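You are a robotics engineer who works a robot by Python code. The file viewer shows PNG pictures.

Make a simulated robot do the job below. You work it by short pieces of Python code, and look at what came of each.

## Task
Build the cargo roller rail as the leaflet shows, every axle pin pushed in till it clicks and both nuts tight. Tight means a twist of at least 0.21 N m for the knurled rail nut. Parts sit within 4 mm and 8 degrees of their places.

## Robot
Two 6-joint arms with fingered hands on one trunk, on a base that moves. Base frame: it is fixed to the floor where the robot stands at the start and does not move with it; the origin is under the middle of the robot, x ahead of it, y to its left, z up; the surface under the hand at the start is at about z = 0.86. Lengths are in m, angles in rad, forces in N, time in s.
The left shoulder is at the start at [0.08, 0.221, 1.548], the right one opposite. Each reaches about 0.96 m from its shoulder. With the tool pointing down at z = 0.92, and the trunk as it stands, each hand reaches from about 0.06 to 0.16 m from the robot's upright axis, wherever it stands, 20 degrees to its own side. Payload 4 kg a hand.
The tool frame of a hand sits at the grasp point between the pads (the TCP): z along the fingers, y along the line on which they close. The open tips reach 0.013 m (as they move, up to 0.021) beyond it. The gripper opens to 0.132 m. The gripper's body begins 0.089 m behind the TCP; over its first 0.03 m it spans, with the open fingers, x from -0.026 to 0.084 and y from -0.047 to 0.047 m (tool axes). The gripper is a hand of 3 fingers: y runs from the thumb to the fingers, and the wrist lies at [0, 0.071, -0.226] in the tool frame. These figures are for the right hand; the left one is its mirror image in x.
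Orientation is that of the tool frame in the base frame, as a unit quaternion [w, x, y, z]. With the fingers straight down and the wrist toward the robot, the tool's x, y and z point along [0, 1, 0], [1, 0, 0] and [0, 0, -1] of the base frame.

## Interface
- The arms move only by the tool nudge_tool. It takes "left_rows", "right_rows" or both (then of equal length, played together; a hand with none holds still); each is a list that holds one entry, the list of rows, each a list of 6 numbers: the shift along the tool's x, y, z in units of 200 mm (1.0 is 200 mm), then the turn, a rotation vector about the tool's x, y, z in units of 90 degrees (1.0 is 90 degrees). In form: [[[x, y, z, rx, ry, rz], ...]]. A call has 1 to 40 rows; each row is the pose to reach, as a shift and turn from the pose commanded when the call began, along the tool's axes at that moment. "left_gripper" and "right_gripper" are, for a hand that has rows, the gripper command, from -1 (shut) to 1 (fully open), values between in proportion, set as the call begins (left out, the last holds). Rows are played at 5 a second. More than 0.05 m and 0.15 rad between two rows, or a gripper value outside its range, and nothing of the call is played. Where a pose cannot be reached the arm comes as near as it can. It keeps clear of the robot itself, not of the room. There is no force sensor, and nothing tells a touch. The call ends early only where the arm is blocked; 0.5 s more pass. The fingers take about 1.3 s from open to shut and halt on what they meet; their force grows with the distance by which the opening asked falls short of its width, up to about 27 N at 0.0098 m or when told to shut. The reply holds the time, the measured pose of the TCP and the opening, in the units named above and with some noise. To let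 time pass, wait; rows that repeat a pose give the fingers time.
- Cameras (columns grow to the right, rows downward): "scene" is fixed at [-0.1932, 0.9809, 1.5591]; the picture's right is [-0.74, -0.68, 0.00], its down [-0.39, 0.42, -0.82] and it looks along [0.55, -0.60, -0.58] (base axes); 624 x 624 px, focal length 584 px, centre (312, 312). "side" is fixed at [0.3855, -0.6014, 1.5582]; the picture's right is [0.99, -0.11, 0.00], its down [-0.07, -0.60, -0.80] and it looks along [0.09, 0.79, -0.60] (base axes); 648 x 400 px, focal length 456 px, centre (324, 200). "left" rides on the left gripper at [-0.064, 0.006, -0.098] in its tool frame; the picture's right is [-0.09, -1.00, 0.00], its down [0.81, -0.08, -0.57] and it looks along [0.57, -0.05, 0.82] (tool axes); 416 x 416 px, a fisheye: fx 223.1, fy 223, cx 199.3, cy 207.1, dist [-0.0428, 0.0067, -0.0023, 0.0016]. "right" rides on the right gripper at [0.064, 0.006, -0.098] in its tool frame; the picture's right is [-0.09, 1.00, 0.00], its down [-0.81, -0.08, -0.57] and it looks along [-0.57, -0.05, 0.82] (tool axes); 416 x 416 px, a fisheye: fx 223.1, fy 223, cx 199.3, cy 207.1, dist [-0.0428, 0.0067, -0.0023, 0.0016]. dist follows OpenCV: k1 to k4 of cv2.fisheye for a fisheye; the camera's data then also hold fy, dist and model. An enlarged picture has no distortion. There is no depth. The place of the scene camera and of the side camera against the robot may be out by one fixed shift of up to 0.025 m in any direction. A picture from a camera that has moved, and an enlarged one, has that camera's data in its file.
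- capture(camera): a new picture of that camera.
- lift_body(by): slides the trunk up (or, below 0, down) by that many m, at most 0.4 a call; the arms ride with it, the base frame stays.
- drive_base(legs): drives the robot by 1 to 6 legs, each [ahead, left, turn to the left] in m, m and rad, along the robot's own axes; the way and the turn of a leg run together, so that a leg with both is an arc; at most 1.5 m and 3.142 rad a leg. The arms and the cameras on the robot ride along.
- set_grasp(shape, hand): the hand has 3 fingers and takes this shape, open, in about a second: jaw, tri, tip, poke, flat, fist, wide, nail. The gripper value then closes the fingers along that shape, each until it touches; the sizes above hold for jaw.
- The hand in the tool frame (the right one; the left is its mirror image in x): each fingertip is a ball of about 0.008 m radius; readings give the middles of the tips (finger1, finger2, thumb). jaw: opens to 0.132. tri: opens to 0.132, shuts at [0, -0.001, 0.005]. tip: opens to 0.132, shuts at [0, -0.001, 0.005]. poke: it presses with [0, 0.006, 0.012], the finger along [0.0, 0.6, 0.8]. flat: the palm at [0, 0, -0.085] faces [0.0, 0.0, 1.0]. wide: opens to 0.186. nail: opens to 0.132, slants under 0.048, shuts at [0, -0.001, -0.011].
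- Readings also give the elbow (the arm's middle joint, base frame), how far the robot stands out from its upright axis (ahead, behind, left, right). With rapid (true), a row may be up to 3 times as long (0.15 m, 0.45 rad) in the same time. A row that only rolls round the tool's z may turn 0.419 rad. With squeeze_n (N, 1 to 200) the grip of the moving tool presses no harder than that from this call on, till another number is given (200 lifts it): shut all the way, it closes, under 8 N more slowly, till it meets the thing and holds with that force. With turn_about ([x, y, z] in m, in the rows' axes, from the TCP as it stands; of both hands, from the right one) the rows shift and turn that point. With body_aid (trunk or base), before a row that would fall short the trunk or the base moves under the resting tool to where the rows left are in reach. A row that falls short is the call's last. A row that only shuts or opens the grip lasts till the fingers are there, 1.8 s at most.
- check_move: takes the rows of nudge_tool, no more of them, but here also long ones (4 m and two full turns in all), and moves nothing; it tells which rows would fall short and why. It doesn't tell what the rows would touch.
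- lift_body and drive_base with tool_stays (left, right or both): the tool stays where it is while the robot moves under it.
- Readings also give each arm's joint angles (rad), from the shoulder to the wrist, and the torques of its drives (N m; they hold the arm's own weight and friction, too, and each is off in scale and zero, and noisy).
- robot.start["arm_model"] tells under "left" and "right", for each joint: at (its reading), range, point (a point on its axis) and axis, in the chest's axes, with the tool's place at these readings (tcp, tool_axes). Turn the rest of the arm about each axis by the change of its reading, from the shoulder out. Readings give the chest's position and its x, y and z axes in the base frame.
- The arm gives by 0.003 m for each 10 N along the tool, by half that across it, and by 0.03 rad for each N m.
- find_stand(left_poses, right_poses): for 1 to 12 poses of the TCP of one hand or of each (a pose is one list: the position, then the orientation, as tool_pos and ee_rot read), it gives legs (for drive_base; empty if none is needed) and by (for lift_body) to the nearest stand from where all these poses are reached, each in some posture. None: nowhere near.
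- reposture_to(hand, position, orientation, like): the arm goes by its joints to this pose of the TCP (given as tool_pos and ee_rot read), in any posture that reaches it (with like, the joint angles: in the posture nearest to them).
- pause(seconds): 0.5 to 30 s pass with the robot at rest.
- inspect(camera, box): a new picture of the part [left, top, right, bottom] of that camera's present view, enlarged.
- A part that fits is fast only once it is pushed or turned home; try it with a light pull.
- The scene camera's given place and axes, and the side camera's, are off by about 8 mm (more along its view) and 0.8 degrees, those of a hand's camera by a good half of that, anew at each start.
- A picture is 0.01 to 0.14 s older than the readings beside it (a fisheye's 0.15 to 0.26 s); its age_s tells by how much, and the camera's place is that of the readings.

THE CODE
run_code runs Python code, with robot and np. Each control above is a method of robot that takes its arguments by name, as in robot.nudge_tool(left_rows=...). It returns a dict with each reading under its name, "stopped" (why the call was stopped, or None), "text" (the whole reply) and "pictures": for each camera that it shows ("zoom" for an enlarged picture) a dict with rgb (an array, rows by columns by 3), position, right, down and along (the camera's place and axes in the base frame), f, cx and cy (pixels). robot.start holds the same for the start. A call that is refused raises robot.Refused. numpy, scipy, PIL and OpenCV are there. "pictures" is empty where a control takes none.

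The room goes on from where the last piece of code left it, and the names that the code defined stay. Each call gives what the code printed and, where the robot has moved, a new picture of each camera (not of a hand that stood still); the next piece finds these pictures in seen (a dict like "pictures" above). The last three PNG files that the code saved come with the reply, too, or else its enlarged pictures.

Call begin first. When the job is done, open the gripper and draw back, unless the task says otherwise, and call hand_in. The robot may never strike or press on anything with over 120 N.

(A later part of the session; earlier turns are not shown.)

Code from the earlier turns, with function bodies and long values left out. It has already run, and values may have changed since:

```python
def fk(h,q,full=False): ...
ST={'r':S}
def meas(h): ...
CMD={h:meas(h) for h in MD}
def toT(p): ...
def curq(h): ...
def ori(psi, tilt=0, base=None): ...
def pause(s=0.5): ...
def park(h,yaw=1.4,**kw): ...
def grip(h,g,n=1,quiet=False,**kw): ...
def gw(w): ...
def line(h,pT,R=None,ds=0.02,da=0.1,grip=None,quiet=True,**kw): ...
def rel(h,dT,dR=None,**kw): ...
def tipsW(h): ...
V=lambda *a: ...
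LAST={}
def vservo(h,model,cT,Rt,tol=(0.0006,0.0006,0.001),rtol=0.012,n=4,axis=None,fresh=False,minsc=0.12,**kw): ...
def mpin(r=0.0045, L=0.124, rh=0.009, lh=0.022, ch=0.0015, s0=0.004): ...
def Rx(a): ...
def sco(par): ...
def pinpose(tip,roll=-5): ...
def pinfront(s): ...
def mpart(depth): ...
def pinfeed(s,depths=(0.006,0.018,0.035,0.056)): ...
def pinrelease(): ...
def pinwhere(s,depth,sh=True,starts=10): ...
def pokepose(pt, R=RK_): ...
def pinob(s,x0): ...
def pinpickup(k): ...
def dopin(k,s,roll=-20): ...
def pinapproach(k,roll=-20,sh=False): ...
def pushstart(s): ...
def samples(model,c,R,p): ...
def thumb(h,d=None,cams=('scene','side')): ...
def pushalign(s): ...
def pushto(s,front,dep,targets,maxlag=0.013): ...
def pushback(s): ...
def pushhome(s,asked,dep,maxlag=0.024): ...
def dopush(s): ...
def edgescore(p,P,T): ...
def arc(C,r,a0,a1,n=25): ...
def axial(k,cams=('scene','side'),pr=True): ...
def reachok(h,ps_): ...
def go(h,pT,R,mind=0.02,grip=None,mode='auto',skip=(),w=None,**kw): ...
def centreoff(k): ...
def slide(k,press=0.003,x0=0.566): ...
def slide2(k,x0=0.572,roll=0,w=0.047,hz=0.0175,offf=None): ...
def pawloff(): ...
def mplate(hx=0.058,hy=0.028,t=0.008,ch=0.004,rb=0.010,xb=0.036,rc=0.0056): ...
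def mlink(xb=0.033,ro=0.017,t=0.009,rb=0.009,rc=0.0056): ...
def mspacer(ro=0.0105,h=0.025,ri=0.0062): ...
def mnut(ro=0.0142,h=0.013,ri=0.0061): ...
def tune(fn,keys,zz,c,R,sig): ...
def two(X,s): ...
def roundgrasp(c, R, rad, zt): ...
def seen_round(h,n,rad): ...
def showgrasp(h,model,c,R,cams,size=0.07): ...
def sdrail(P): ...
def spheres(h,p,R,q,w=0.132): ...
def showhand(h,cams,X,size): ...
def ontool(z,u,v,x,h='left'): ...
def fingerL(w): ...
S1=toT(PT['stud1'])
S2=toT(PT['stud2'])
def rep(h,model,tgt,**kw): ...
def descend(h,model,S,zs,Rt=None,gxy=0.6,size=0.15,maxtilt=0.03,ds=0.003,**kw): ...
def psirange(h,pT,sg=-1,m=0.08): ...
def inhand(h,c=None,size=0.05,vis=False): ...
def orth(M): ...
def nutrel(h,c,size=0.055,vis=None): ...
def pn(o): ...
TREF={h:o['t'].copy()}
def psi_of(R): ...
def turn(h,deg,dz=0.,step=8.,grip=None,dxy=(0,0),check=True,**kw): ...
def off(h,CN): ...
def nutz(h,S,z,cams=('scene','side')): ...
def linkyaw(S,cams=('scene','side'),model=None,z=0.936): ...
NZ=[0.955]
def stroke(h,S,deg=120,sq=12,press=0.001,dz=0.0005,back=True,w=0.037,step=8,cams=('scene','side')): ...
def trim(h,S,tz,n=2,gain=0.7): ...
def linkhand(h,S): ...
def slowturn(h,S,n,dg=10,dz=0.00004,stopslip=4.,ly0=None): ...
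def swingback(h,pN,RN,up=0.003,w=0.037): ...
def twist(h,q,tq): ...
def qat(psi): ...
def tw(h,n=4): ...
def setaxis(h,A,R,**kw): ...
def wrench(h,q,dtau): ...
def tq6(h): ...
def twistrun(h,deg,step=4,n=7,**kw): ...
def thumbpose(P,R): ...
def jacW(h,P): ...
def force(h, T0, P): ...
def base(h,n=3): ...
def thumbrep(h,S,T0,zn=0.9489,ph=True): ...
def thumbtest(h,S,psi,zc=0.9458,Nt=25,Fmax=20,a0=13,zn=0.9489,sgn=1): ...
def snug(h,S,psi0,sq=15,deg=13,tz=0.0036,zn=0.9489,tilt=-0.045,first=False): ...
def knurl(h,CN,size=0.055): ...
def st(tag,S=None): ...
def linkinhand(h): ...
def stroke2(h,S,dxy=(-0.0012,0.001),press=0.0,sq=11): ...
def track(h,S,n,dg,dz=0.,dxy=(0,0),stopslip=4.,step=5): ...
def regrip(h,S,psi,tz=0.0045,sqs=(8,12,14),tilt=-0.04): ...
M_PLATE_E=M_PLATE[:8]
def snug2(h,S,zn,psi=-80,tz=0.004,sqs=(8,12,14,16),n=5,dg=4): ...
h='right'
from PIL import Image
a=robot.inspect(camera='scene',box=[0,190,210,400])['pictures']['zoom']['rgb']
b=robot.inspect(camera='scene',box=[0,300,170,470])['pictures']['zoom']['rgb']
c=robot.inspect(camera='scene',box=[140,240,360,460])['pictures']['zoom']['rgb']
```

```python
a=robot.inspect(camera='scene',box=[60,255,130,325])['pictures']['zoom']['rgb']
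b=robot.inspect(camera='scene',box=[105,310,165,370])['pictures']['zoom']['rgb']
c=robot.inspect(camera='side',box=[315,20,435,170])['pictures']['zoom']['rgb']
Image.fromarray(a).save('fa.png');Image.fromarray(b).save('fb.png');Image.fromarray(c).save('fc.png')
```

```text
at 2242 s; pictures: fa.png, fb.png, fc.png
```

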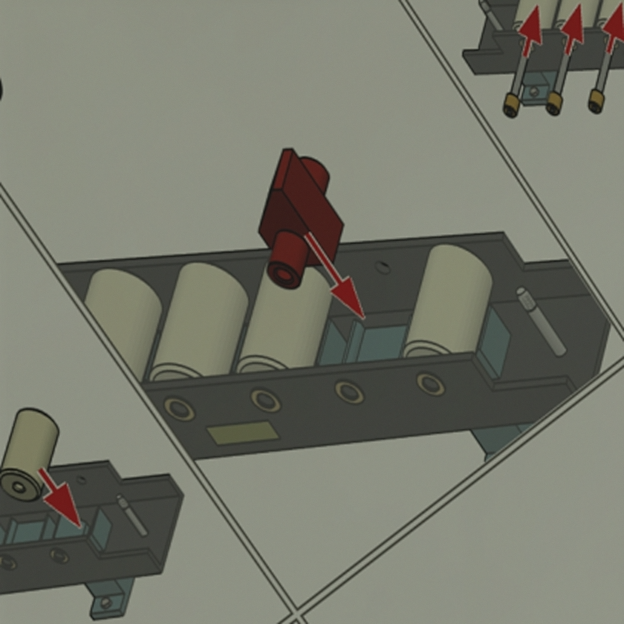

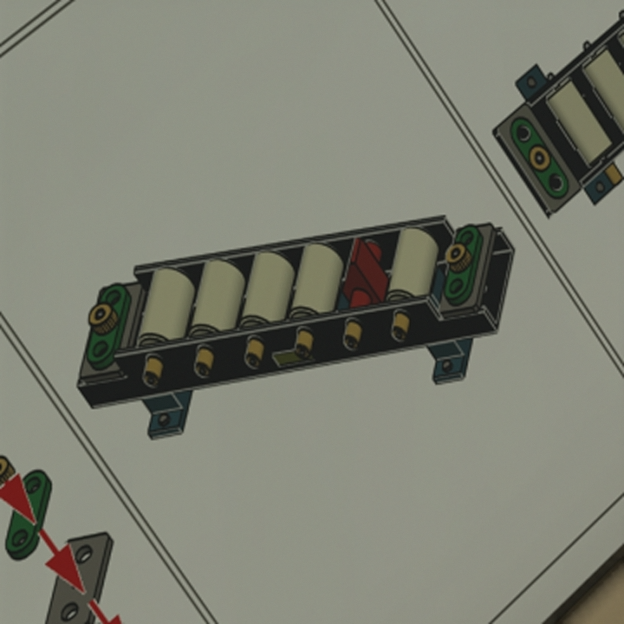

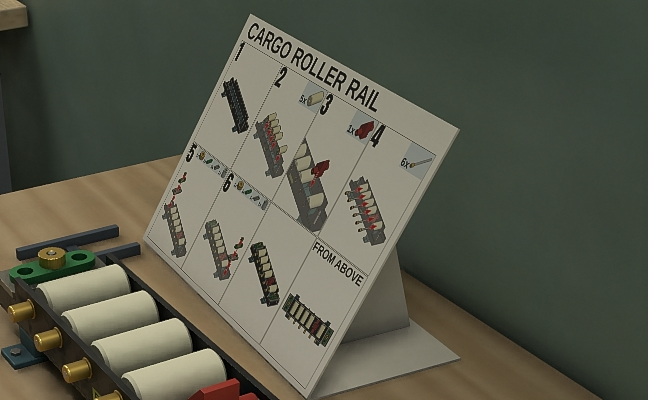

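```python
for k in range(0,7):
    try: print(k,'centreoff',centreoff(k))
    except Exception as e: print(k,'err',repr(e)[:80])
try: print('pawl',pawloff())
except Exception as e: print('pawl err',repr(e)[:80])
```

```text
roller 1 [2.2 1.9 2.3 0.7]
0 centreoff 0.001750000000000022
roller 2 [-0.1 -1.4  0.1 -1.7]
1 centreoff -0.0004999999999999844
roller 3 [ 0.8 -0.6  1.  -0.6]
2 centreoff 0.00040000000000001796
roller 4 [ 0.  -1.5  0.2 -1.8]
3 centreoff -0.00039999999999998414
roller 5 [-5.5 -2.6 -5.8 -4.2]
4 centreoff -0.006149999999999999
roller 6 [ 0.7 -0.9  0.7 -1.1]
5 centreoff 0.00020000000000001744
6 err IndexError('list index out of range')
pawl [-0.1 -0.  -0.4] [ 0.3  0.  -0. ] [0.31 0.26]
pawl -9.499571657337267e-05
at 2242 s; pictures: 6152_zoom.png, 6154_zoom.png, 6156_zoom.png
```

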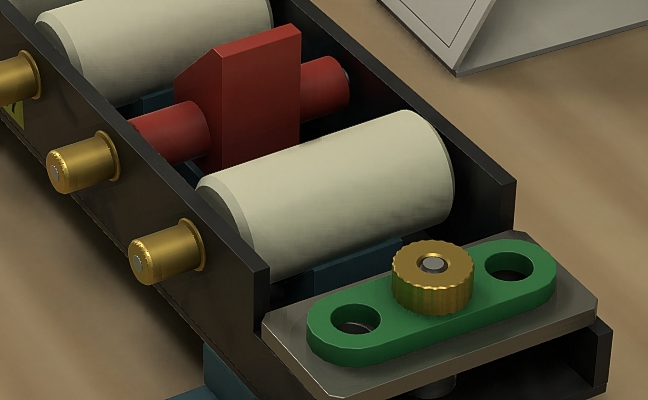

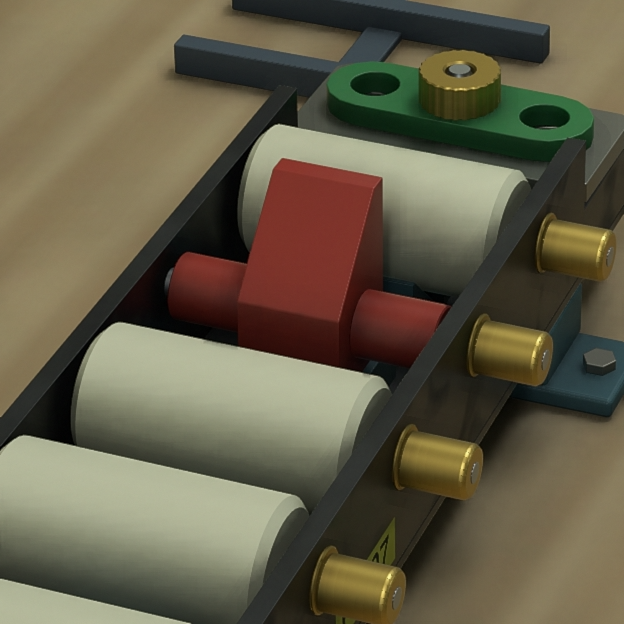

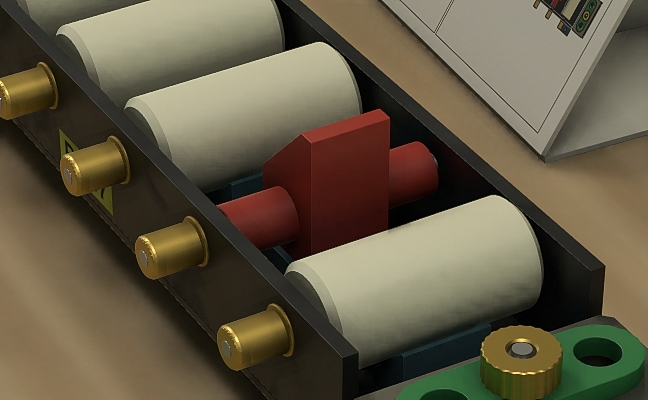

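```python
for s in range(6): pinwhere(s,0.124,sh=False)
h='left'
print(ST['r']['left_opening'] if 'left_opening' in ST['r'] else [k for k in ST['r'] if k.startswith('left')])
go('left',[0.45,0.50,1.12],ori(-150))
print(curq('left').round(2))
```

```text
pin 1 depth 123.8 head end [0.4896 0.3542 0.9309] dir [-0.001  0.002] [0.4  0.32]
pin 2 depth 123.8 head end [0.4896 0.2863 0.931 ] dir [-0.001  0.002] [0.41 0.39]
pin 3 depth 123.8 head end [0.4896 0.2187 0.9307] dir [-0.004  0.004] [0.29 0.45]
pin 4 depth 123.7 head end [0.4895 0.1502 0.9312] dir [-0.     0.001] [0.39 0.36]
pin 5 depth 123.7 head end [0.4895 0.0823 0.9312] dir [-0.001  0.001] [0.44 0.41]
pin 6 depth 123.7 head end [0.4895 0.0142 0.9312] dir [-0.001  0.001] [0.34 0.41]
['left_tool_pos', 'left_ee_rot', 'left_grip_width', 'left_shape', 'left_fingertips', 'left_joint angles', 'left_joint torques', 'left_elbow']
not in reach auto
left at [0.4461 0.4987 1.1228] err mm [-3.9 -1.3  2.8] rot [ 0.006 -0.005  0.002] w 0.0394
[-0.15 -0.04  2.22 -0.42 -1.59 -2.6 ]
at 2246 s; pictures: scene, left, side, 6176_zoom.png, 6178_zoom.png, 6180_zoom.png
```

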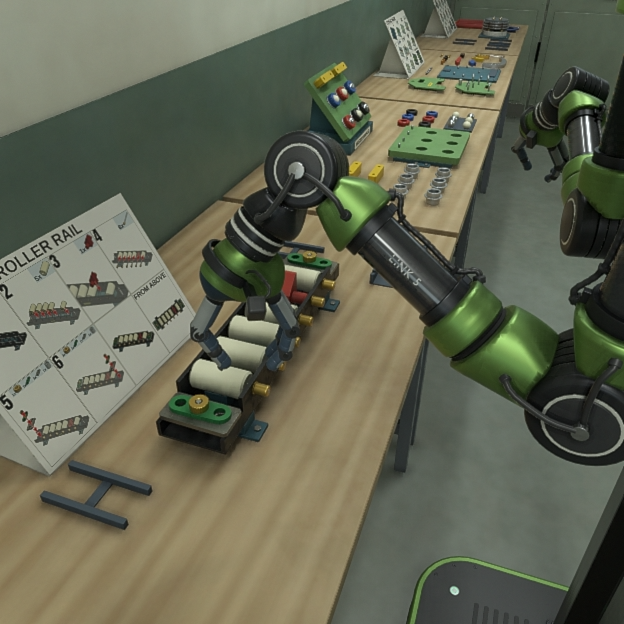

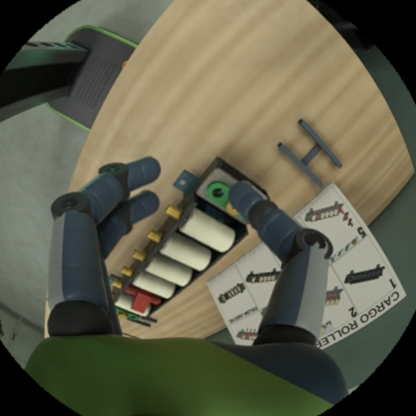

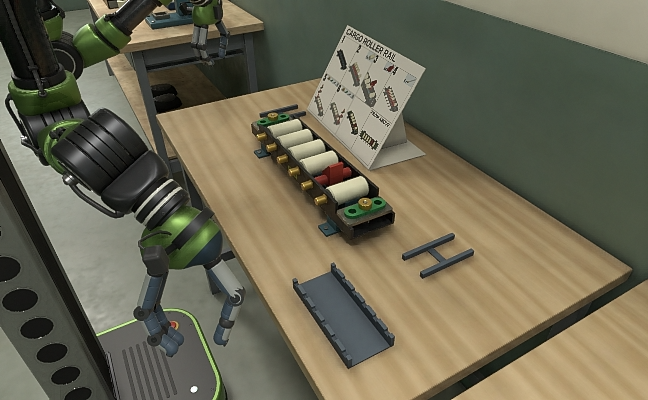

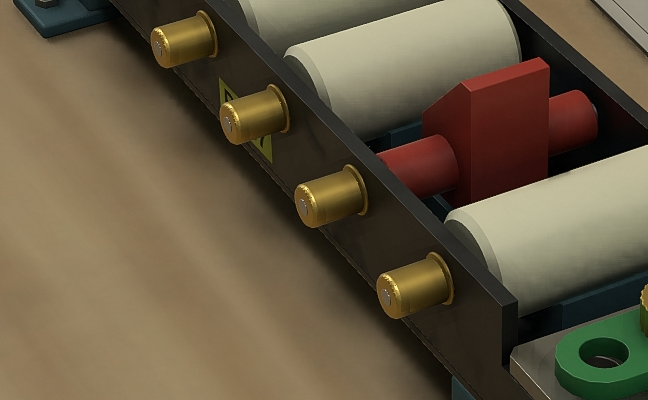

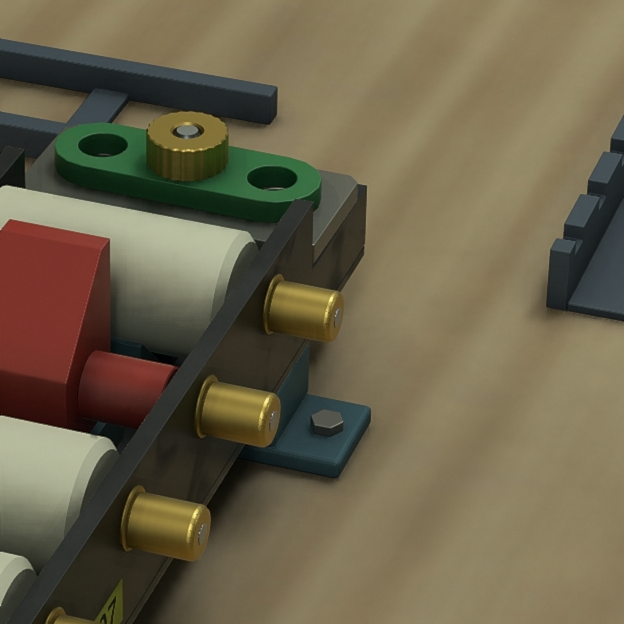

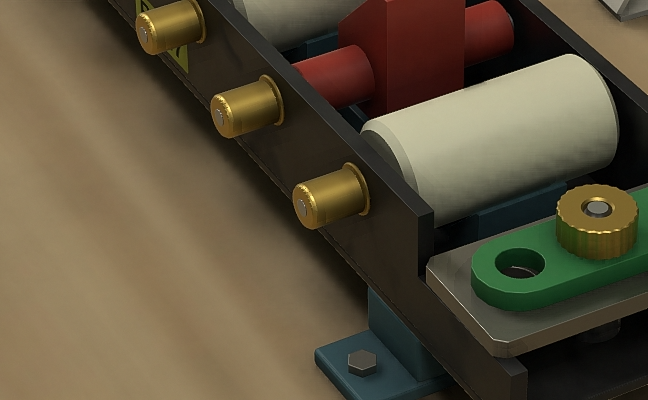

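```python
h='left'
print(ST['r']['left_shape'],ST['r']['right_shape'],TREF)
print([ (j['range']) for j in robot.start['arm_model']['left']['joints']] if 'joints' in robot.start['arm_model']['left'] else robot.start['arm_model']['left'].keys())
line(h,[S1[0]-0.01,S1[1]+0.005,1.06],ori(-115),da=0.12)
print(curq(h).round(2))
line(h,[S1[0],S1[1],1.02],ori(-80),da=0.12)
print(curq(h).round(2), meas(h)[0])
```

```text
jaw jaw {'left': array([-0.0012,  0.0041,  0.0035]), 'right': array([-0.0012,  0.0041,  0.003 ])}
dict_keys(['at', 'range', 'point', 'axis', 'slides', 'tcp', 'tool_axes'])
[-0.3   0.31  1.58 -0.7  -1.73 -1.89]
[-0.29  0.45  1.26 -0.68 -1.97 -1.29] [0.3515 0.6205 1.0222]
at 2250 s; pictures: scene, left, side
```

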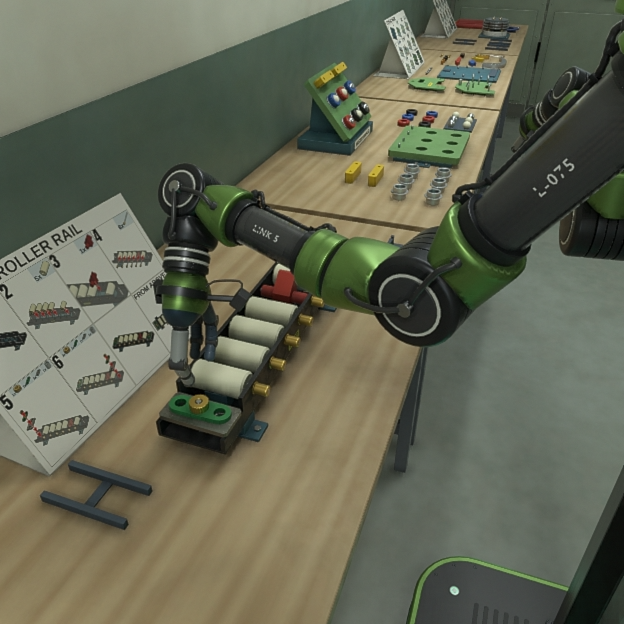

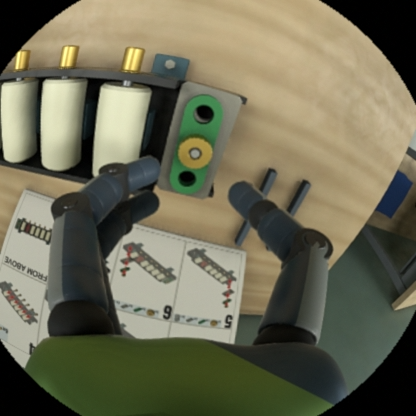

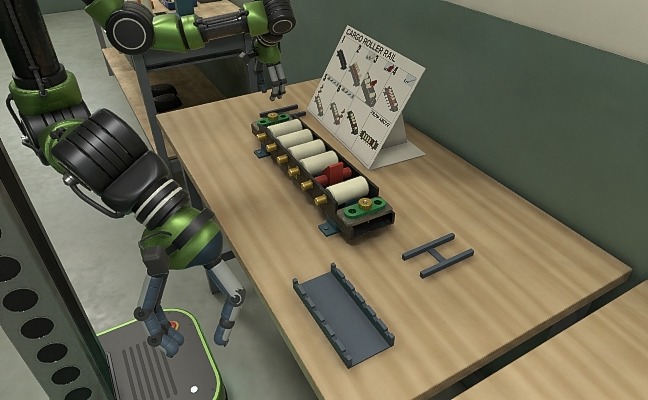

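```python
h='left'
print(robot.start['arm_model']['left']['range'])
z=snug2('left',S1,0.9489)
Image.fromarray(z['rgb']).save('n1.png')
print(linkyaw(S1))
```

```text
[[-1.8675, 1.8675], [-1.15192, 2.16421], [0.0, 0.0], [0.03491, 2.56563], [-2.86234, 2.86234], [-2.00713, 2.00713], [-3.00197, 3.00197]]
  trim 2 [ 0.7  0.7 -1.5] tips [0.9479 0.9488 0.9483]
  trim 2 [-0.4 -0.5 -0.6] tips [0.9468 0.9477 0.9472]
open ph 2.7 (2.3, 139, 1.9) (2.9, 111, 5.7) psi -80.1 t [-1.7  4.5  4.6] link 1.5 y [ 27.4  27.2 -28. ] z [946.8 947.7 947.2] tw 0.09
sq14 ph 3.2 (2.3, 80, 2.2) (3.6, 60, 6.0) psi -80.1 t [-1.7  3.9  4.5] link 1.3 y [ 17.2  17.4 -17.5] z [946.3 946.5 946.8] tw 0.11
sq16 ph 3.5 (2.3, 80, 2.1) (3.7, 56, 5.7) psi -80.1 t [-1.7  4.   4.6] link 1.5 y [ 17.2  17.4 -17.5] z [946.4 946.6 946.9] tw 0.10
turn ph 3.7 (1.7, 80, 2.0) (3.5, 54, 5.1) psi -83.8 t [-1.4  4.1  4.9] link 1.4 y [ 17.2  17.4 -17.5] z [946.3 946.6 947. ] tw 0.22
turn ph 1.9 (0.2, 80, 1.6) (2.2, 51, 4.9) psi -87.6 t [-1.   4.2  5. ] link 0.2 y [ 17.2  16.2 -17.5] z [945.9 946.8 946.6] tw 0.31
turn ph 2.1 (0.5, 76, 2.3) (3.1, 39, 5.4) psi -91.5 t [-1.9  4.2  3.7] link 1.1 y [ 17.2  16.2 -14.8] z [946.8 947.7 947.7] tw 0.26
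turn ph 3.0 (14.8, 79, 1.7) (2.6, 41, 5.8) psi -95.4 t [-2.3  4.4  4.1] link 1.1 y [ 17.2  16.2 -15.7] z [946.7 947.7 948.3] tw 0.43
turn ph 2.0 (14.5, 83, 1.5) (2.1, 34, 6.1) psi -99.6 t [-3.2  4.7  4.1] link 0.6 y [ 17.2  14.9 -15.4] z [945.5 947.3 946.6] tw 0.23
open ph 1.6 (1.2, 139, 1.8) (1.7, 108, 6.6) psi -99.9 t [-1.5  5.5  3.3] link 0.6 y [ 26.7  26.4 -27.7] z [945.2 946.4 945.1] tw 0.03
(0.6, array([0.38, 0.37]))
at 2269 s; pictures: scene, left, side, n1.png
```

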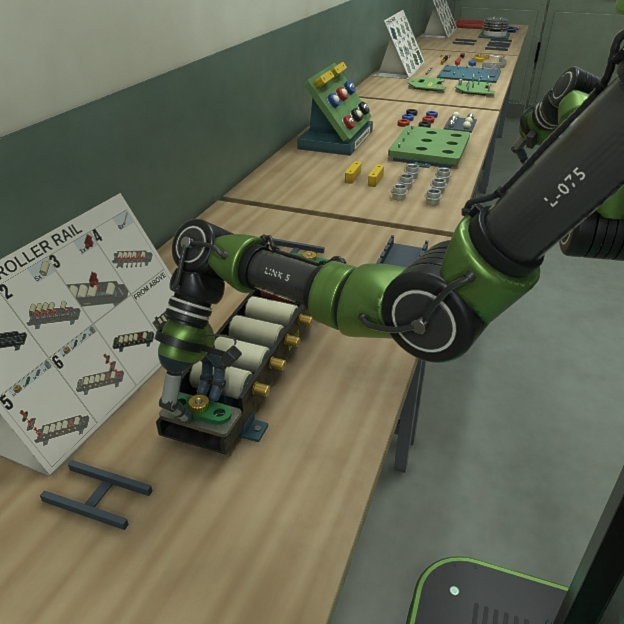

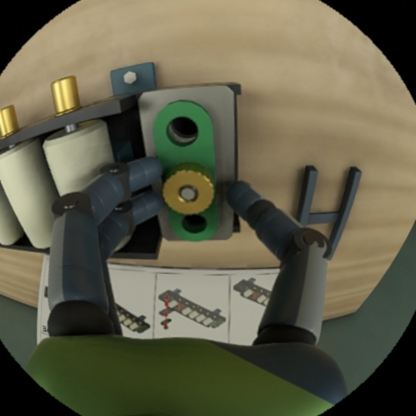

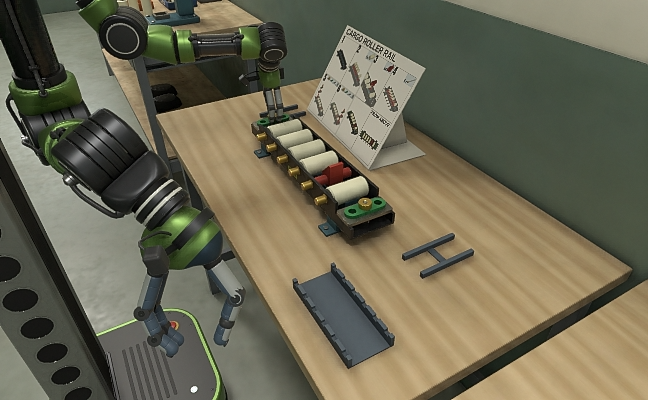

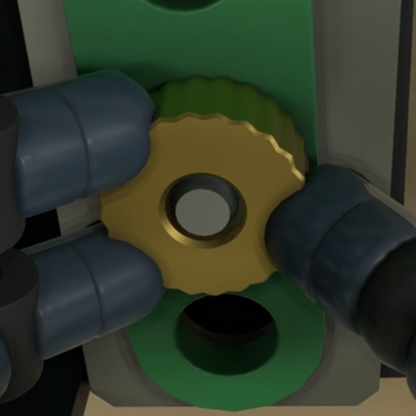

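```python
h='left'
rel(h,[0,0,0.012],check=False)
turn(h,-80-psi_of(CMD[h][1]),step=8)
def tws(n=3):
    o=[twist(h,curq(h),ST['r'][h+'_joint torques'])]
    for i in range(n-1):
        pause(); o.append(twist(h,curq(h),ST['r'][h+'_joint torques']))
    return np.round(o,2)
print('start',tws())
for i in range(5):
    turn(h,-4,step=4,check=False); print(i,tws(),np.round(ST['r'][h+'_joint torques'][-3:],2))
```

```text
start [0.04 0.12 0.09]
0 [0.16 0.06 0.06] [-0.82 -0.34 -0.09]
1 [0.15 0.03 0.03] [-0.84 -0.34 -0.08]
2 [0.09 0.05 0.05] [-0.83 -0.25 -0.08]
3 [0.09 0.01 0.05] [-0.84 -0.25 -0.11]
4 [0.02 0.01 0.02] [-0.83 -0.24 -0.09]
at 2281 s; pictures: scene, left, side
```

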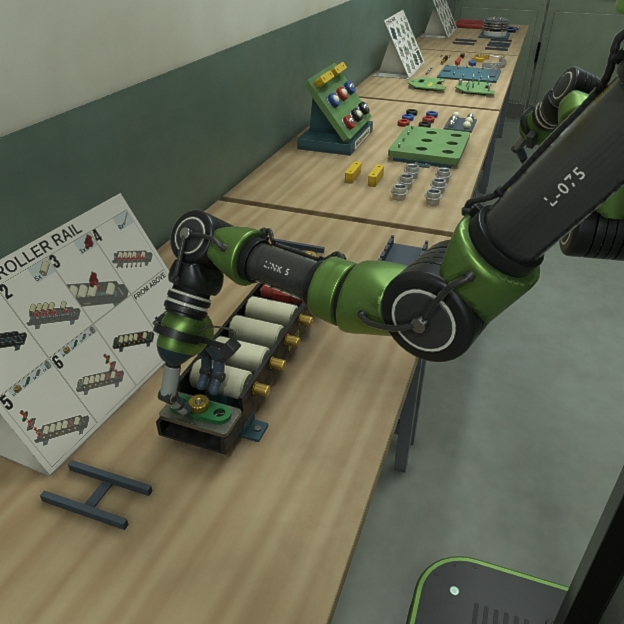

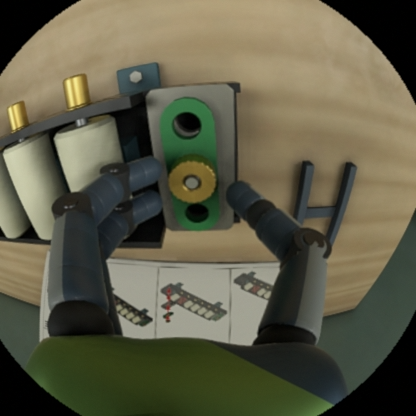

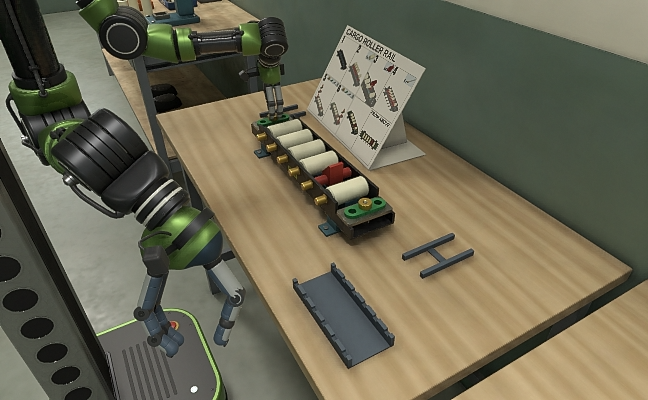

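```python
def snug3(h,S,zn,psi=-80,tz=0.0035,sqs=(8,12,14,16,18),n=7,dg=3):
    NZ[0]=zn; grip(h,gw(0.037),2,quiet=True)
    turn(h,psi-psi_of(CMD[h][1]),step=8)
    trim(h,S,tz+0.002,n=3); trim(h,S,tz,n=3,gain=0.6); a=st('open',S); print('   base',tws(3))
    for sq in sqs:
        grip(h,-1,1 if sq==8 else 2,quiet=True,squeeze_n=sq); pause()
        if sq>=16: st('sq%d'%sq,S)
    for i in range(n):
        turn(h,-dg,step=4,check=False); t_=tws(3); st('turn',S); print('   tw',t_,np.round(ST['r'][h+'_joint torques'][-3:],2)); tp=np.array(ST['r'][h+'_fingertips']); l=linkhand(h,S)[0]
        if tp[:2,1].min()<0.0125 or tp[2,1]>-0.0125 or l<-3.5: break
    z=LAST['hz'][0]; grip(h,gw(0.038),2,quiet=True); pause(); st('open',S); print('   base',tws(3)); return z
z=snug3('left',S1,0.9489)
Image.fromarray(z['rgb']).save('n1.png')
print(linkyaw(S1))
```

```text
trim 2 [-0.5  0.4 -0.1] tips [0.9477 0.9484 0.9471]
  trim 3 [ 1.   0.5 -0.4] tips [0.9456 0.9463 0.945 ]
open ph 1.4 (0.8, 139, 1.9) (1.5, 102, 5.5) psi -80.2 t [-0.2  3.8  3.9] link 0.7 y [ 25.5  26.4 -27.7] z [945.6 946.3 945. ] tw 0.09
   base [0.09 0.08 0.07]
sq16 ph 9.3 (8.4, 65, 2.1) (10.1, 50, 5.2) psi -80.2 t [-0.1  3.8  4.8] link 6.2 y [ 14.6  16.2 -15. ] z [946.2 946.9 946.4] tw 0.10
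sq18 ph 9.3 (8.2, 65, 2.3) (10.0, 47, 6.1) psi -80.2 t [-0.1  3.9  4.8] link 6.2 y [ 14.6  16.2 -15. ] z [946.2 947.  946.5] tw 0.10
turn ph 9.9 (7.8, 68, 2.5) (9.7, 52, 5.3) psi -82.7 t [-0.8  4.   4.3] link 6.0 y [ 15.   16.2 -15. ] z [945.6 947.1 946.4] tw 0.28
   tw [0.21 0.27 0.28] [-0.65 -0.42 -0.35]
turn ph 9.1 (7.0, 72, 2.1) (9.0, 46, 4.7) psi -85.3 t [-0.9  3.9  4.8] link 6.2 y [ 16.2  16.2 -15. ] z [946.4 948.  947.5] tw 0.29
   tw [0.38 0.26 0.29] [-0.6  -0.83 -0.54]
turn ph 7.5 (5.2, 72, 2.0) (7.6, 39, 4.8) psi -88.9 t [-1.2  3.9  4.3] link -1.1 y [ 16.2  15.2 -15.4] z [946.3 948.  948.3] tw 0.17
   tw [0.24 0.2  0.17] [-0.54 -0.51 -0.32]
turn ph 14.6 (7.6, 5, 2.1) (14.5, 66, 6.0) psi -91.9 t [4.9 5.9 4.3] link 0.4 y [  4.7  18.9 -13.3] z [949.8 946.5 949.8] tw 0.17
   tw [0.27 0.05 0.17] [0.04 3.06 1.05]
open ph 14.0 (2.4, 27, 4.3) (13.8, 69, 5.8) psi -92.3 t [ 5.6 14.5  5.2] link 0.5 y [  8.4  30.6 -28.4] z [954.4 947.6 947.7] tw -0.37
   base [-0.37 -0.41 -0.43]
(0.5, array([0.33, 0.37]))
at 2307 s; pictures: scene, left, side, n1.png
```

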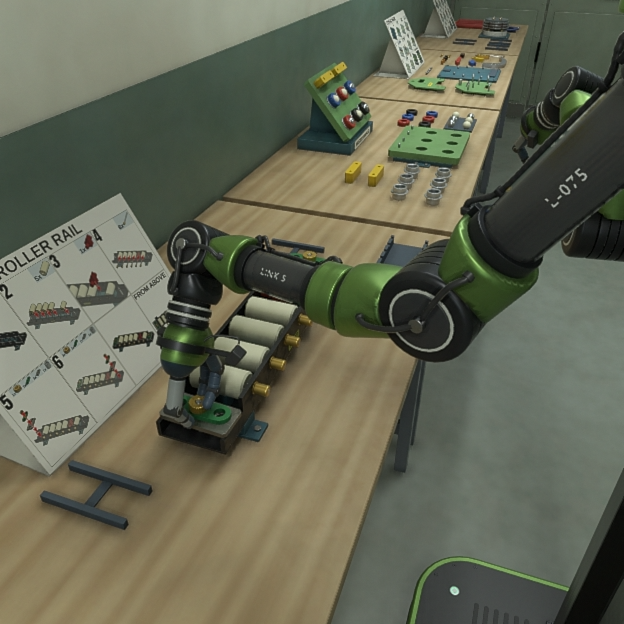

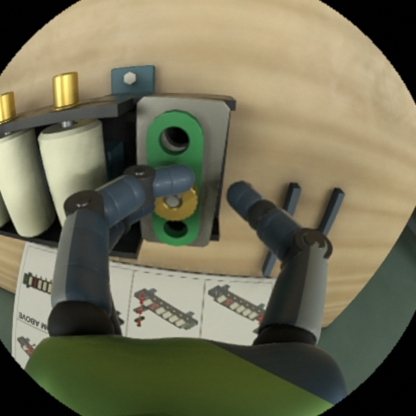

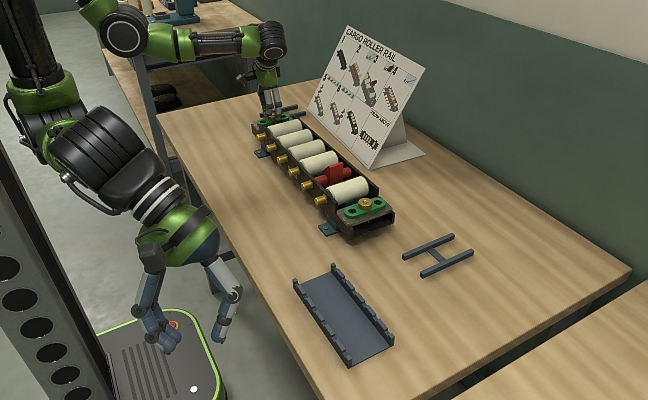

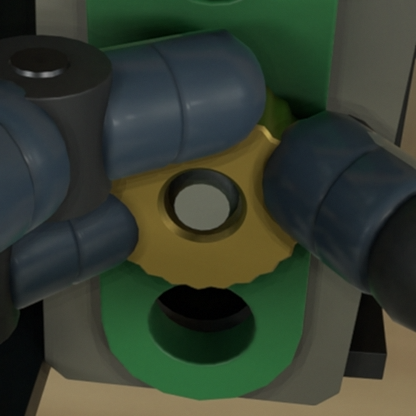

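```python
h='left'
rel(h,[0,0,0.012],ds=0.003,check=False)
print(np.round(np.array(ST['r'][h+'_fingertips'])*1000,1),(tipsW(h)[:,2]*1000).round(1),np.round(ST['r'][h+'_joint torques'],2))
rel(h,[0,0,0.010],ds=0.005,check=False)
pause()
print(np.round(np.array(ST['r'][h+'_fingertips'])*1000,1),(tipsW(h)[:,2]*1000).round(1),np.round(ST['r'][h+'_joint torques'],2))
st('free',S1)
Image.fromarray(LAST['hz'][0]['rgb']).save('n1.png')
print(linkyaw(S1),linkyaw(S1,model=M_PLATE_E,z=0.927))
```

```text
[[-11.4   8.9  -0.4]
 [ 11.3  29.5   6.4]
 [  0.1 -28.4   3.4]] [953.3 946.7 948.6] [-9.49 30.45  1.78 15.55  3.09  1.83  0.95]
[[-12.4  27.3   5.4]
 [ 11.6  26.2   5.2]
 [  0.1 -28.4   3.4]] [968.6 968.9 968.5] [ 0.71 17.22  1.72  7.86 -0.85 -0.21 -0.11]
free ph 6.4 (6.1, 139, 1.4) (6.5, 139, 5.6) psi -91.9 t [-0.3  4.8 26. ] link 0.7 y [ 27.3  26.2 -28.4] z [968.6 968.9 968.5] tw 0.09
(0.5, array([0.38, 0.5 ])) (-2.6, array([0.81, 0.23]))
at 2311 s; pictures: scene, left, side, n1.png
```

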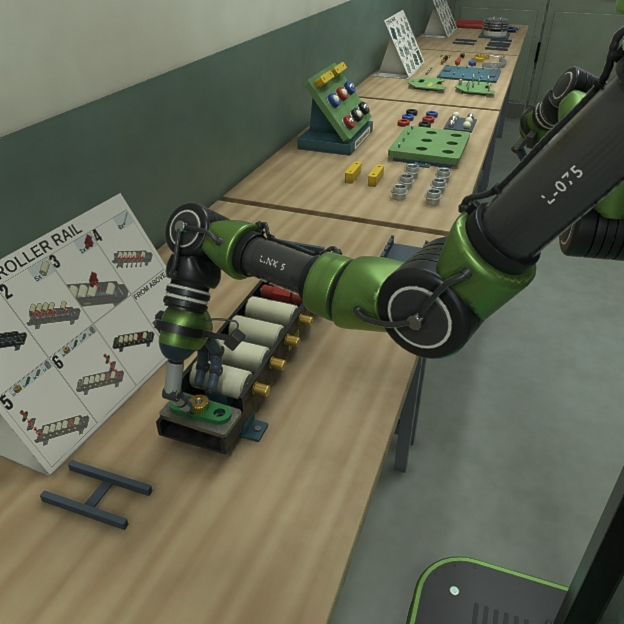

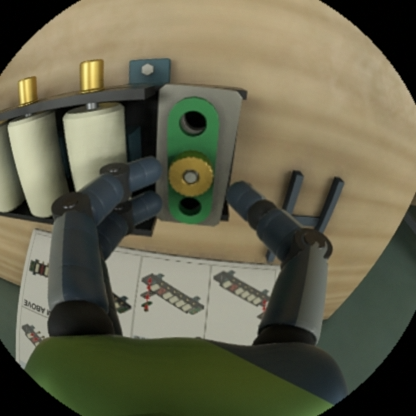

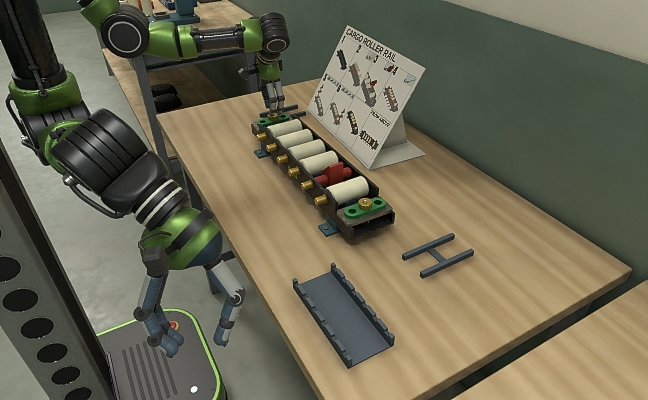

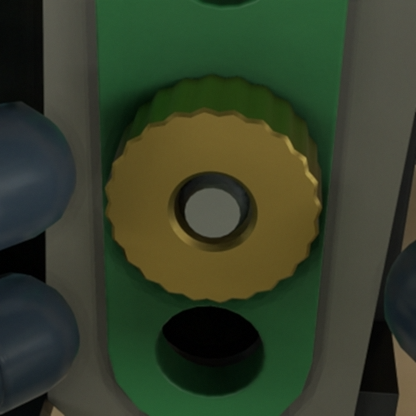

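```python
def wristM(h):
    q=curq(h); p,R,ps,ax=fk(h,np.array(q),True); M=np.linalg.solve(ax[3:],np.array(ST['r'][h+'_joint torques'][-3:])); return R.T@M, R.T@(p-ps[4])
def Mavg(h,n=3):
    o=[]
    for i in range(n):
        pause(); o.append(wristM(h)[0])
    return np.mean(o,0),wristM(h)[1]
def tz_about(M,M0,r,t):
    rr=r+t+V(0,0,0.002); d=M-M0; return float(d@rr/rr[2]), np.round([d[1]/rr[2],-d[0]/rr[2]],1)
def snug4(h,S,zn,psi=-80,tz=0.0045,sqs=(8,12,14,16),n=5,dg=4,tx=None):
    NZ[0]=zn; grip(h,gw(0.037),2,quiet=True)
    if tipsW(h)[:,2].min()<zn+0.002: rel(h,[0,0,0.003],check=False)
    turn(h,psi-psi_of(CMD[h][1]),step=8)
    trim(h,S,tz+0.002,n=3); trim(h,S,tz,n=3,gain=0.6); a=st('open',S); l0=linkhand(h,S)[0]; M0,r=Mavg(h)
    if tipsW(h)[:,2].min()<0.9458: print('too low'); return LAST['hz'][0]
    ok=True
    for sq in sqs:
        grip(h,-1,1 if sq==8 else 2,quiet=True,squeeze_n=sq); pause()
        tp=np.array(ST['r'][h+'_fingertips'])
        if tp[:2,1].mean()-tp[2,1]<0.0325: st('bad sq%d'%sq,S); ok=False; break
    if ok:
        o=st('sq%d'%sq,S); M,r=Mavg(h,2); print('    tau %.2f F'%tz_about(M,M0,r,o['t'])[0],tz_about(M,M0,r,o['t'])[1])
        for i in range(n):
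            turn(h,-dg,step=4,check=False); M1=wristM(h)[0]; M,r=Mavg(h,2); o=st('turn',S); print('    tau now %.2f settled %.2f F'%(tz_about(M1,M0,r,o['t'])[0],tz_about(M,M0,r,o['t'])[0]),tz_about(M,M0,r,o['t'])[1])
            tp=np.array(ST['r'][h+'_fingertips']); l=linkhand(h,S)[0]
            if tp[:2,1].min()<0.0148 or tp[2,1]>-0.014 or l<-3.5: break
    z=LAST['hz'][0]; grip(h,gw(0.038),2,quiet=True); pause(); o=st('open',S); M,r=Mavg(h,2); print('    tau %.2f'%tz_about(M,M0,r,o['t'])[0]); return z
z=snug4('left',S1,0.9489)
Image.fromarray(z['rgb']).save('n1.png')
print(linkyaw(S1))
```

```text
trim 3 [ 0.6  0.7 -0.5] tips [0.9488 0.949  0.949 ]
  trim 2 [ 0.   0.4 -0.6] tips [0.9464 0.9466 0.9466]
open ph 6.3 (6.0, 139, 2.0) (6.5, 103, 6.0) psi -79.9 t [-1.1  3.7  5.1] link 0.7 y [ 27.3  26.2 -26.5] z [946.4 946.6 946.6] tw 0.09
sq16 ph 6.1 (5.5, 88, 1.9) (6.8, 49, 5.8) psi -79.8 t [-0.6  4.2  4.4] link 0.8 y [ 19.3  19.5 -19.5] z [946.  945.8 946. ] tw 0.13
    tau 0.07 F [ 0.3 -1.4]
turn ph 6.1 (5.1, 89, 1.9) (6.7, 68, 5.8) psi -83.6 t [-1.1  4.1  4.3] link 0.7 y [ 19.3  17.9 -19.5] z [946.  945.1 946. ] tw 0.21
    tau now 0.17 settled 0.09 F [ 0.5 -0.9]
turn ph 6.5 (4.8, 92, 1.5) (6.8, 59, 5.3) psi -87.8 t [-1.6  3.8  4.6] link 0.8 y [ 19.3  17.9 -19.5] z [945.9 944.9 945.9] tw 0.23
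    tau now 0.15 settled 0.11 F [-2.7 -1. ]
turn ph 6.2 (4.6, 93, 1.5) (6.7, 59, 5.4) psi -91.5 t [-1.9  3.7  4.5] link 0.6 y [ 19.3  17.9 -19.5] z [945.9 945.  945.9] tw 0.29
    tau now 0.19 settled 0.15 F [-3.5 -2.1]
turn ph 6.2 (4.2, 94, 1.2) (6.6, 54, 5.9) psi -95.5 t [-2.2  3.7  4.7] link 0.8 y [ 19.3  16.3 -19.5] z [947.3 946.  947.3] tw 0.29
    tau now 0.23 settled 0.16 F [-3.5 -2.3]
turn ph 6.5 (3.3, 91, 1.1) (6.5, 57, 6.2) psi -99.6 t [-1.6  3.6  4.6] link 0.7 y [ 18.   16.3 -19.5] z [947.5 946.  947.3] tw 0.29
    tau now 0.26 settled 0.17 F [-3.7 -1.7]
open ph 6.4 (6.0, 139, 1.4) (6.5, 106, 6.0) psi -100.0 t [-0.8  4.4  5.1] link 0.6 y [ 26.8  26.3 -27.7] z [946.6 945.8 945.2] tw 0.02
    tau -0.06
(0.6, array([0.37, 0.38]))
at 2338 s; pictures: scene, left, side, n1.png
```

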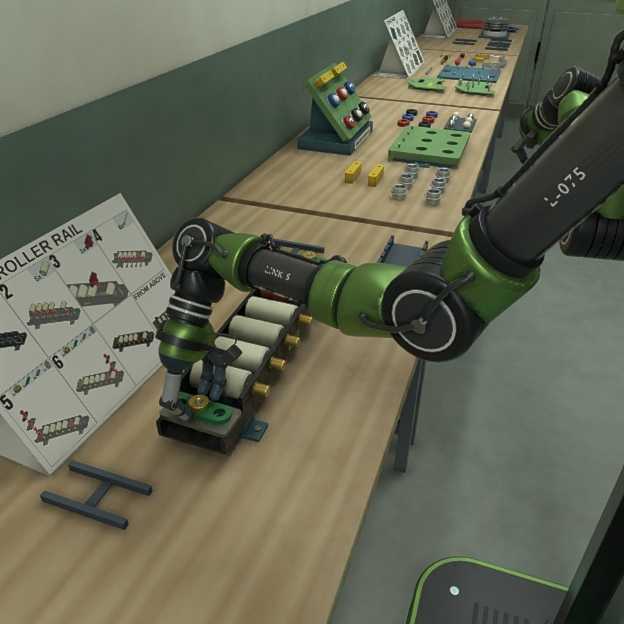

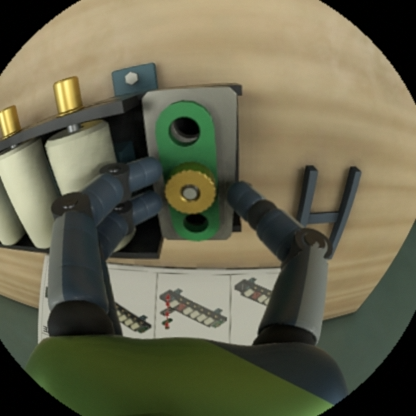

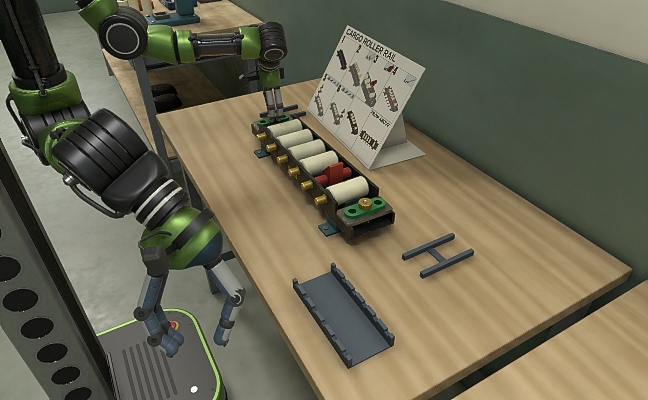

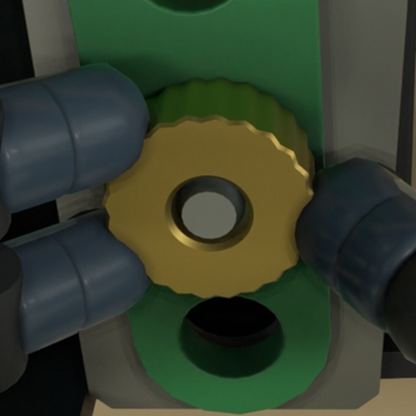

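```python
def gap(h):
    tp=np.array(ST['r'][h+'_fingertips']); return tp[:2,1].mean()-tp[2,1]
def snug5(h,S,zn,psi=-80,tz=0.0045,sqs=(8,12,14,16,18,20,22,24),n=6,dg=4,gstop=0.0368):
    NZ[0]=zn; grip(h,gw(0.037),2,quiet=True)
    if tipsW(h)[:,2].min()<zn+0.002: rel(h,[0,0,0.003],check=False)
    turn(h,psi-psi_of(CMD[h][1]),step=8)
    trim(h,S,tz+0.002,n=3); trim(h,S,tz,n=3,gain=0.6); a=st('open',S); l0=linkhand(h,S)[0]; M0,r=Mavg(h)
    if tipsW(h)[:,2].min()<0.9458: print('too low'); return LAST['hz'][0]
    ok=True
    for sq in sqs:
        grip(h,-1,1 if sq==8 else 2,quiet=True,squeeze_n=sq); pause(); g=gap(h); print('   sq',sq,'gap %.1f'%(g*1000),(tipsW(h)[:,2]*1000).round(1))
        if g<0.0325: st('bad sq%d'%sq,S); ok=False; break
        if g<gstop and sq>=14: break
    if ok:
        o=st('sq%d'%sq,S); M,r=Mavg(h,2); print('    tau %.2f F'%tz_about(M,M0,r,o['t'])[0],tz_about(M,M0,r,o['t'])[1])
        for i in range(n):
            turn(h,-dg,step=4,check=False); M1=wristM(h)[0]; M,r=Mavg(h,2); o=st('turn',S); print('    tau now %.2f settled %.2f F'%(tz_about(M1,M0,r,o['t'])[0],tz_about(M,M0,r,o['t'])[0]),tz_about(M,M0,r,o['t'])[1])
            tp=np.array(ST['r'][h+'_fingertips']); l=linkhand(h,S)[0]
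            if tp[:2,1].min()<0.0148 or tp[2,1]>-0.015 or l<-3.5: break
    z=LAST['hz'][0]; grip(h,gw(0.038),2,quiet=True); pause(); o=st('open',S); M,r=Mavg(h,2); print('    tau %.2f'%tz_about(M,M0,r,o['t'])[0]); return z
z=snug5('left',S1,0.9489)
Image.fromarray(z['rgb']).save('n1.png')
print(linkyaw(S1))
```

```text
trim 1 [-0.5 -0.6 -0.5] tips [0.9499 0.9501 0.9482]
  trim 3 [ 0.4 -0.4  0.2] tips [0.9474 0.9476 0.9457]
open ph 6.2 (5.7, 139, 1.6) (6.4, 95, 4.8) psi -80.0 t [-0.9  4.6  4.3] link 0.7 y [ 26.8  26.4 -27.7] z [947.4 947.6 945.7] tw 0.07
too low
(1.0, array([0.26, 0.34]))
at 2348 s; pictures: scene, left, side, n1.png
```

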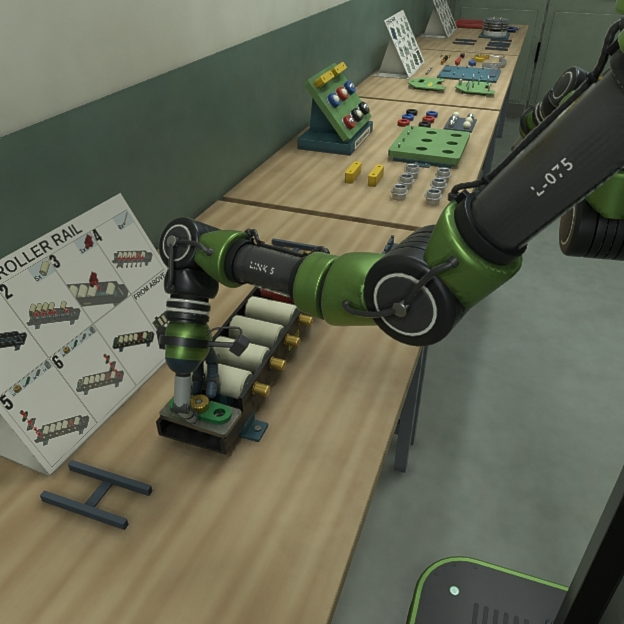

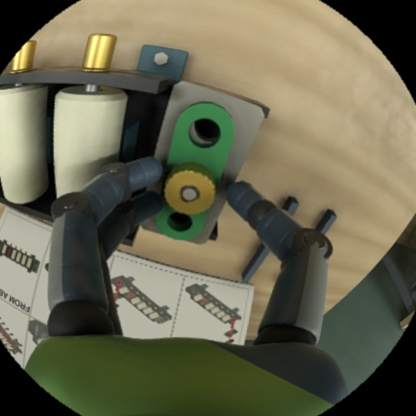

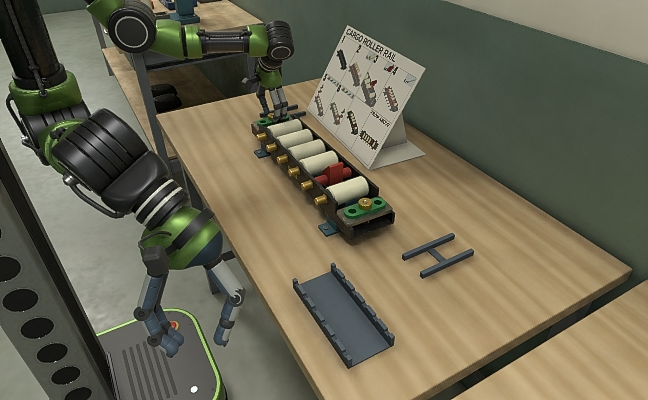

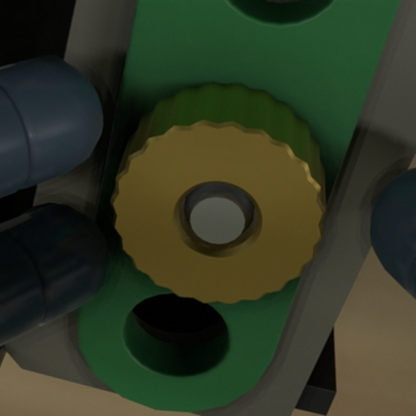

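```python
def stroke5(h,S,sqs=(8,12,14,16,18,20,22,24),n=6,dg=4,gstop=0.0368):
    M0,r=Mavg(h); ok=True
    for sq in sqs:
        grip(h,-1,1 if sq==8 else 2,quiet=True,squeeze_n=sq); pause(); g=gap(h); print('   sq',sq,'gap %.1f'%(g*1000),(tipsW(h)[:,2]*1000).round(1))
        if g<0.0325: st('bad sq%d'%sq,S); ok=False; break
        if g<gstop and sq>=14: break
    if ok:
        o=st('sq%d'%sq,S); M,r=Mavg(h,2); print('    tau %.2f F'%tz_about(M,M0,r,o['t'])[0],tz_about(M,M0,r,o['t'])[1])
        for i in range(n):
            turn(h,-dg,step=4,check=False); M1=wristM(h)[0]; M,r=Mavg(h,2); o=st('turn',S); print('    tau now %.2f settled %.2f F'%(tz_about(M1,M0,r,o['t'])[0],tz_about(M,M0,r,o['t'])[0]),tz_about(M,M0,r,o['t'])[1])
            tp=np.array(ST['r'][h+'_fingertips']); l=linkhand(h,S)[0]
            if tp[:2,1].min()<0.0148 or tp[2,1]>-0.015 or l<-3.5: break
    z=LAST['hz'][0]; grip(h,gw(0.038),2,quiet=True); pause(); o=st('open',S); M,r=Mavg(h,2); print('    tau %.2f'%tz_about(M,M0,r,o['t'])[0]); return z
z=stroke5('left',S1)
Image.fromarray(z['rgb']).save('n1.png')
print(linkyaw(S1))
```

```text
sq 8 gap 32.2 [948.2 948.4 949. ]
bad sq8 ph 3.1 (1.2, 79, 2.2) (2.6, 45, 5.7) psi -79.9 t [-2.4  3.5  4.3] link -1.9 y [ 15.7  14.7 -17. ] z [948.2 948.4 949. ] tw 0.15
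open ph 0.3 (14.7, 139, 2.0) (0.4, 86, 5.3) psi -80.1 t [-1.6  4.1  3.3] link -3.1 y [ 26.7  27.1 -28.3] z [946.3 946.4 945.5] tw 0.09
    tau -0.02
(-3.0, array([0.29, 0.28]))
at 2354 s; pictures: scene, side, n1.png
```

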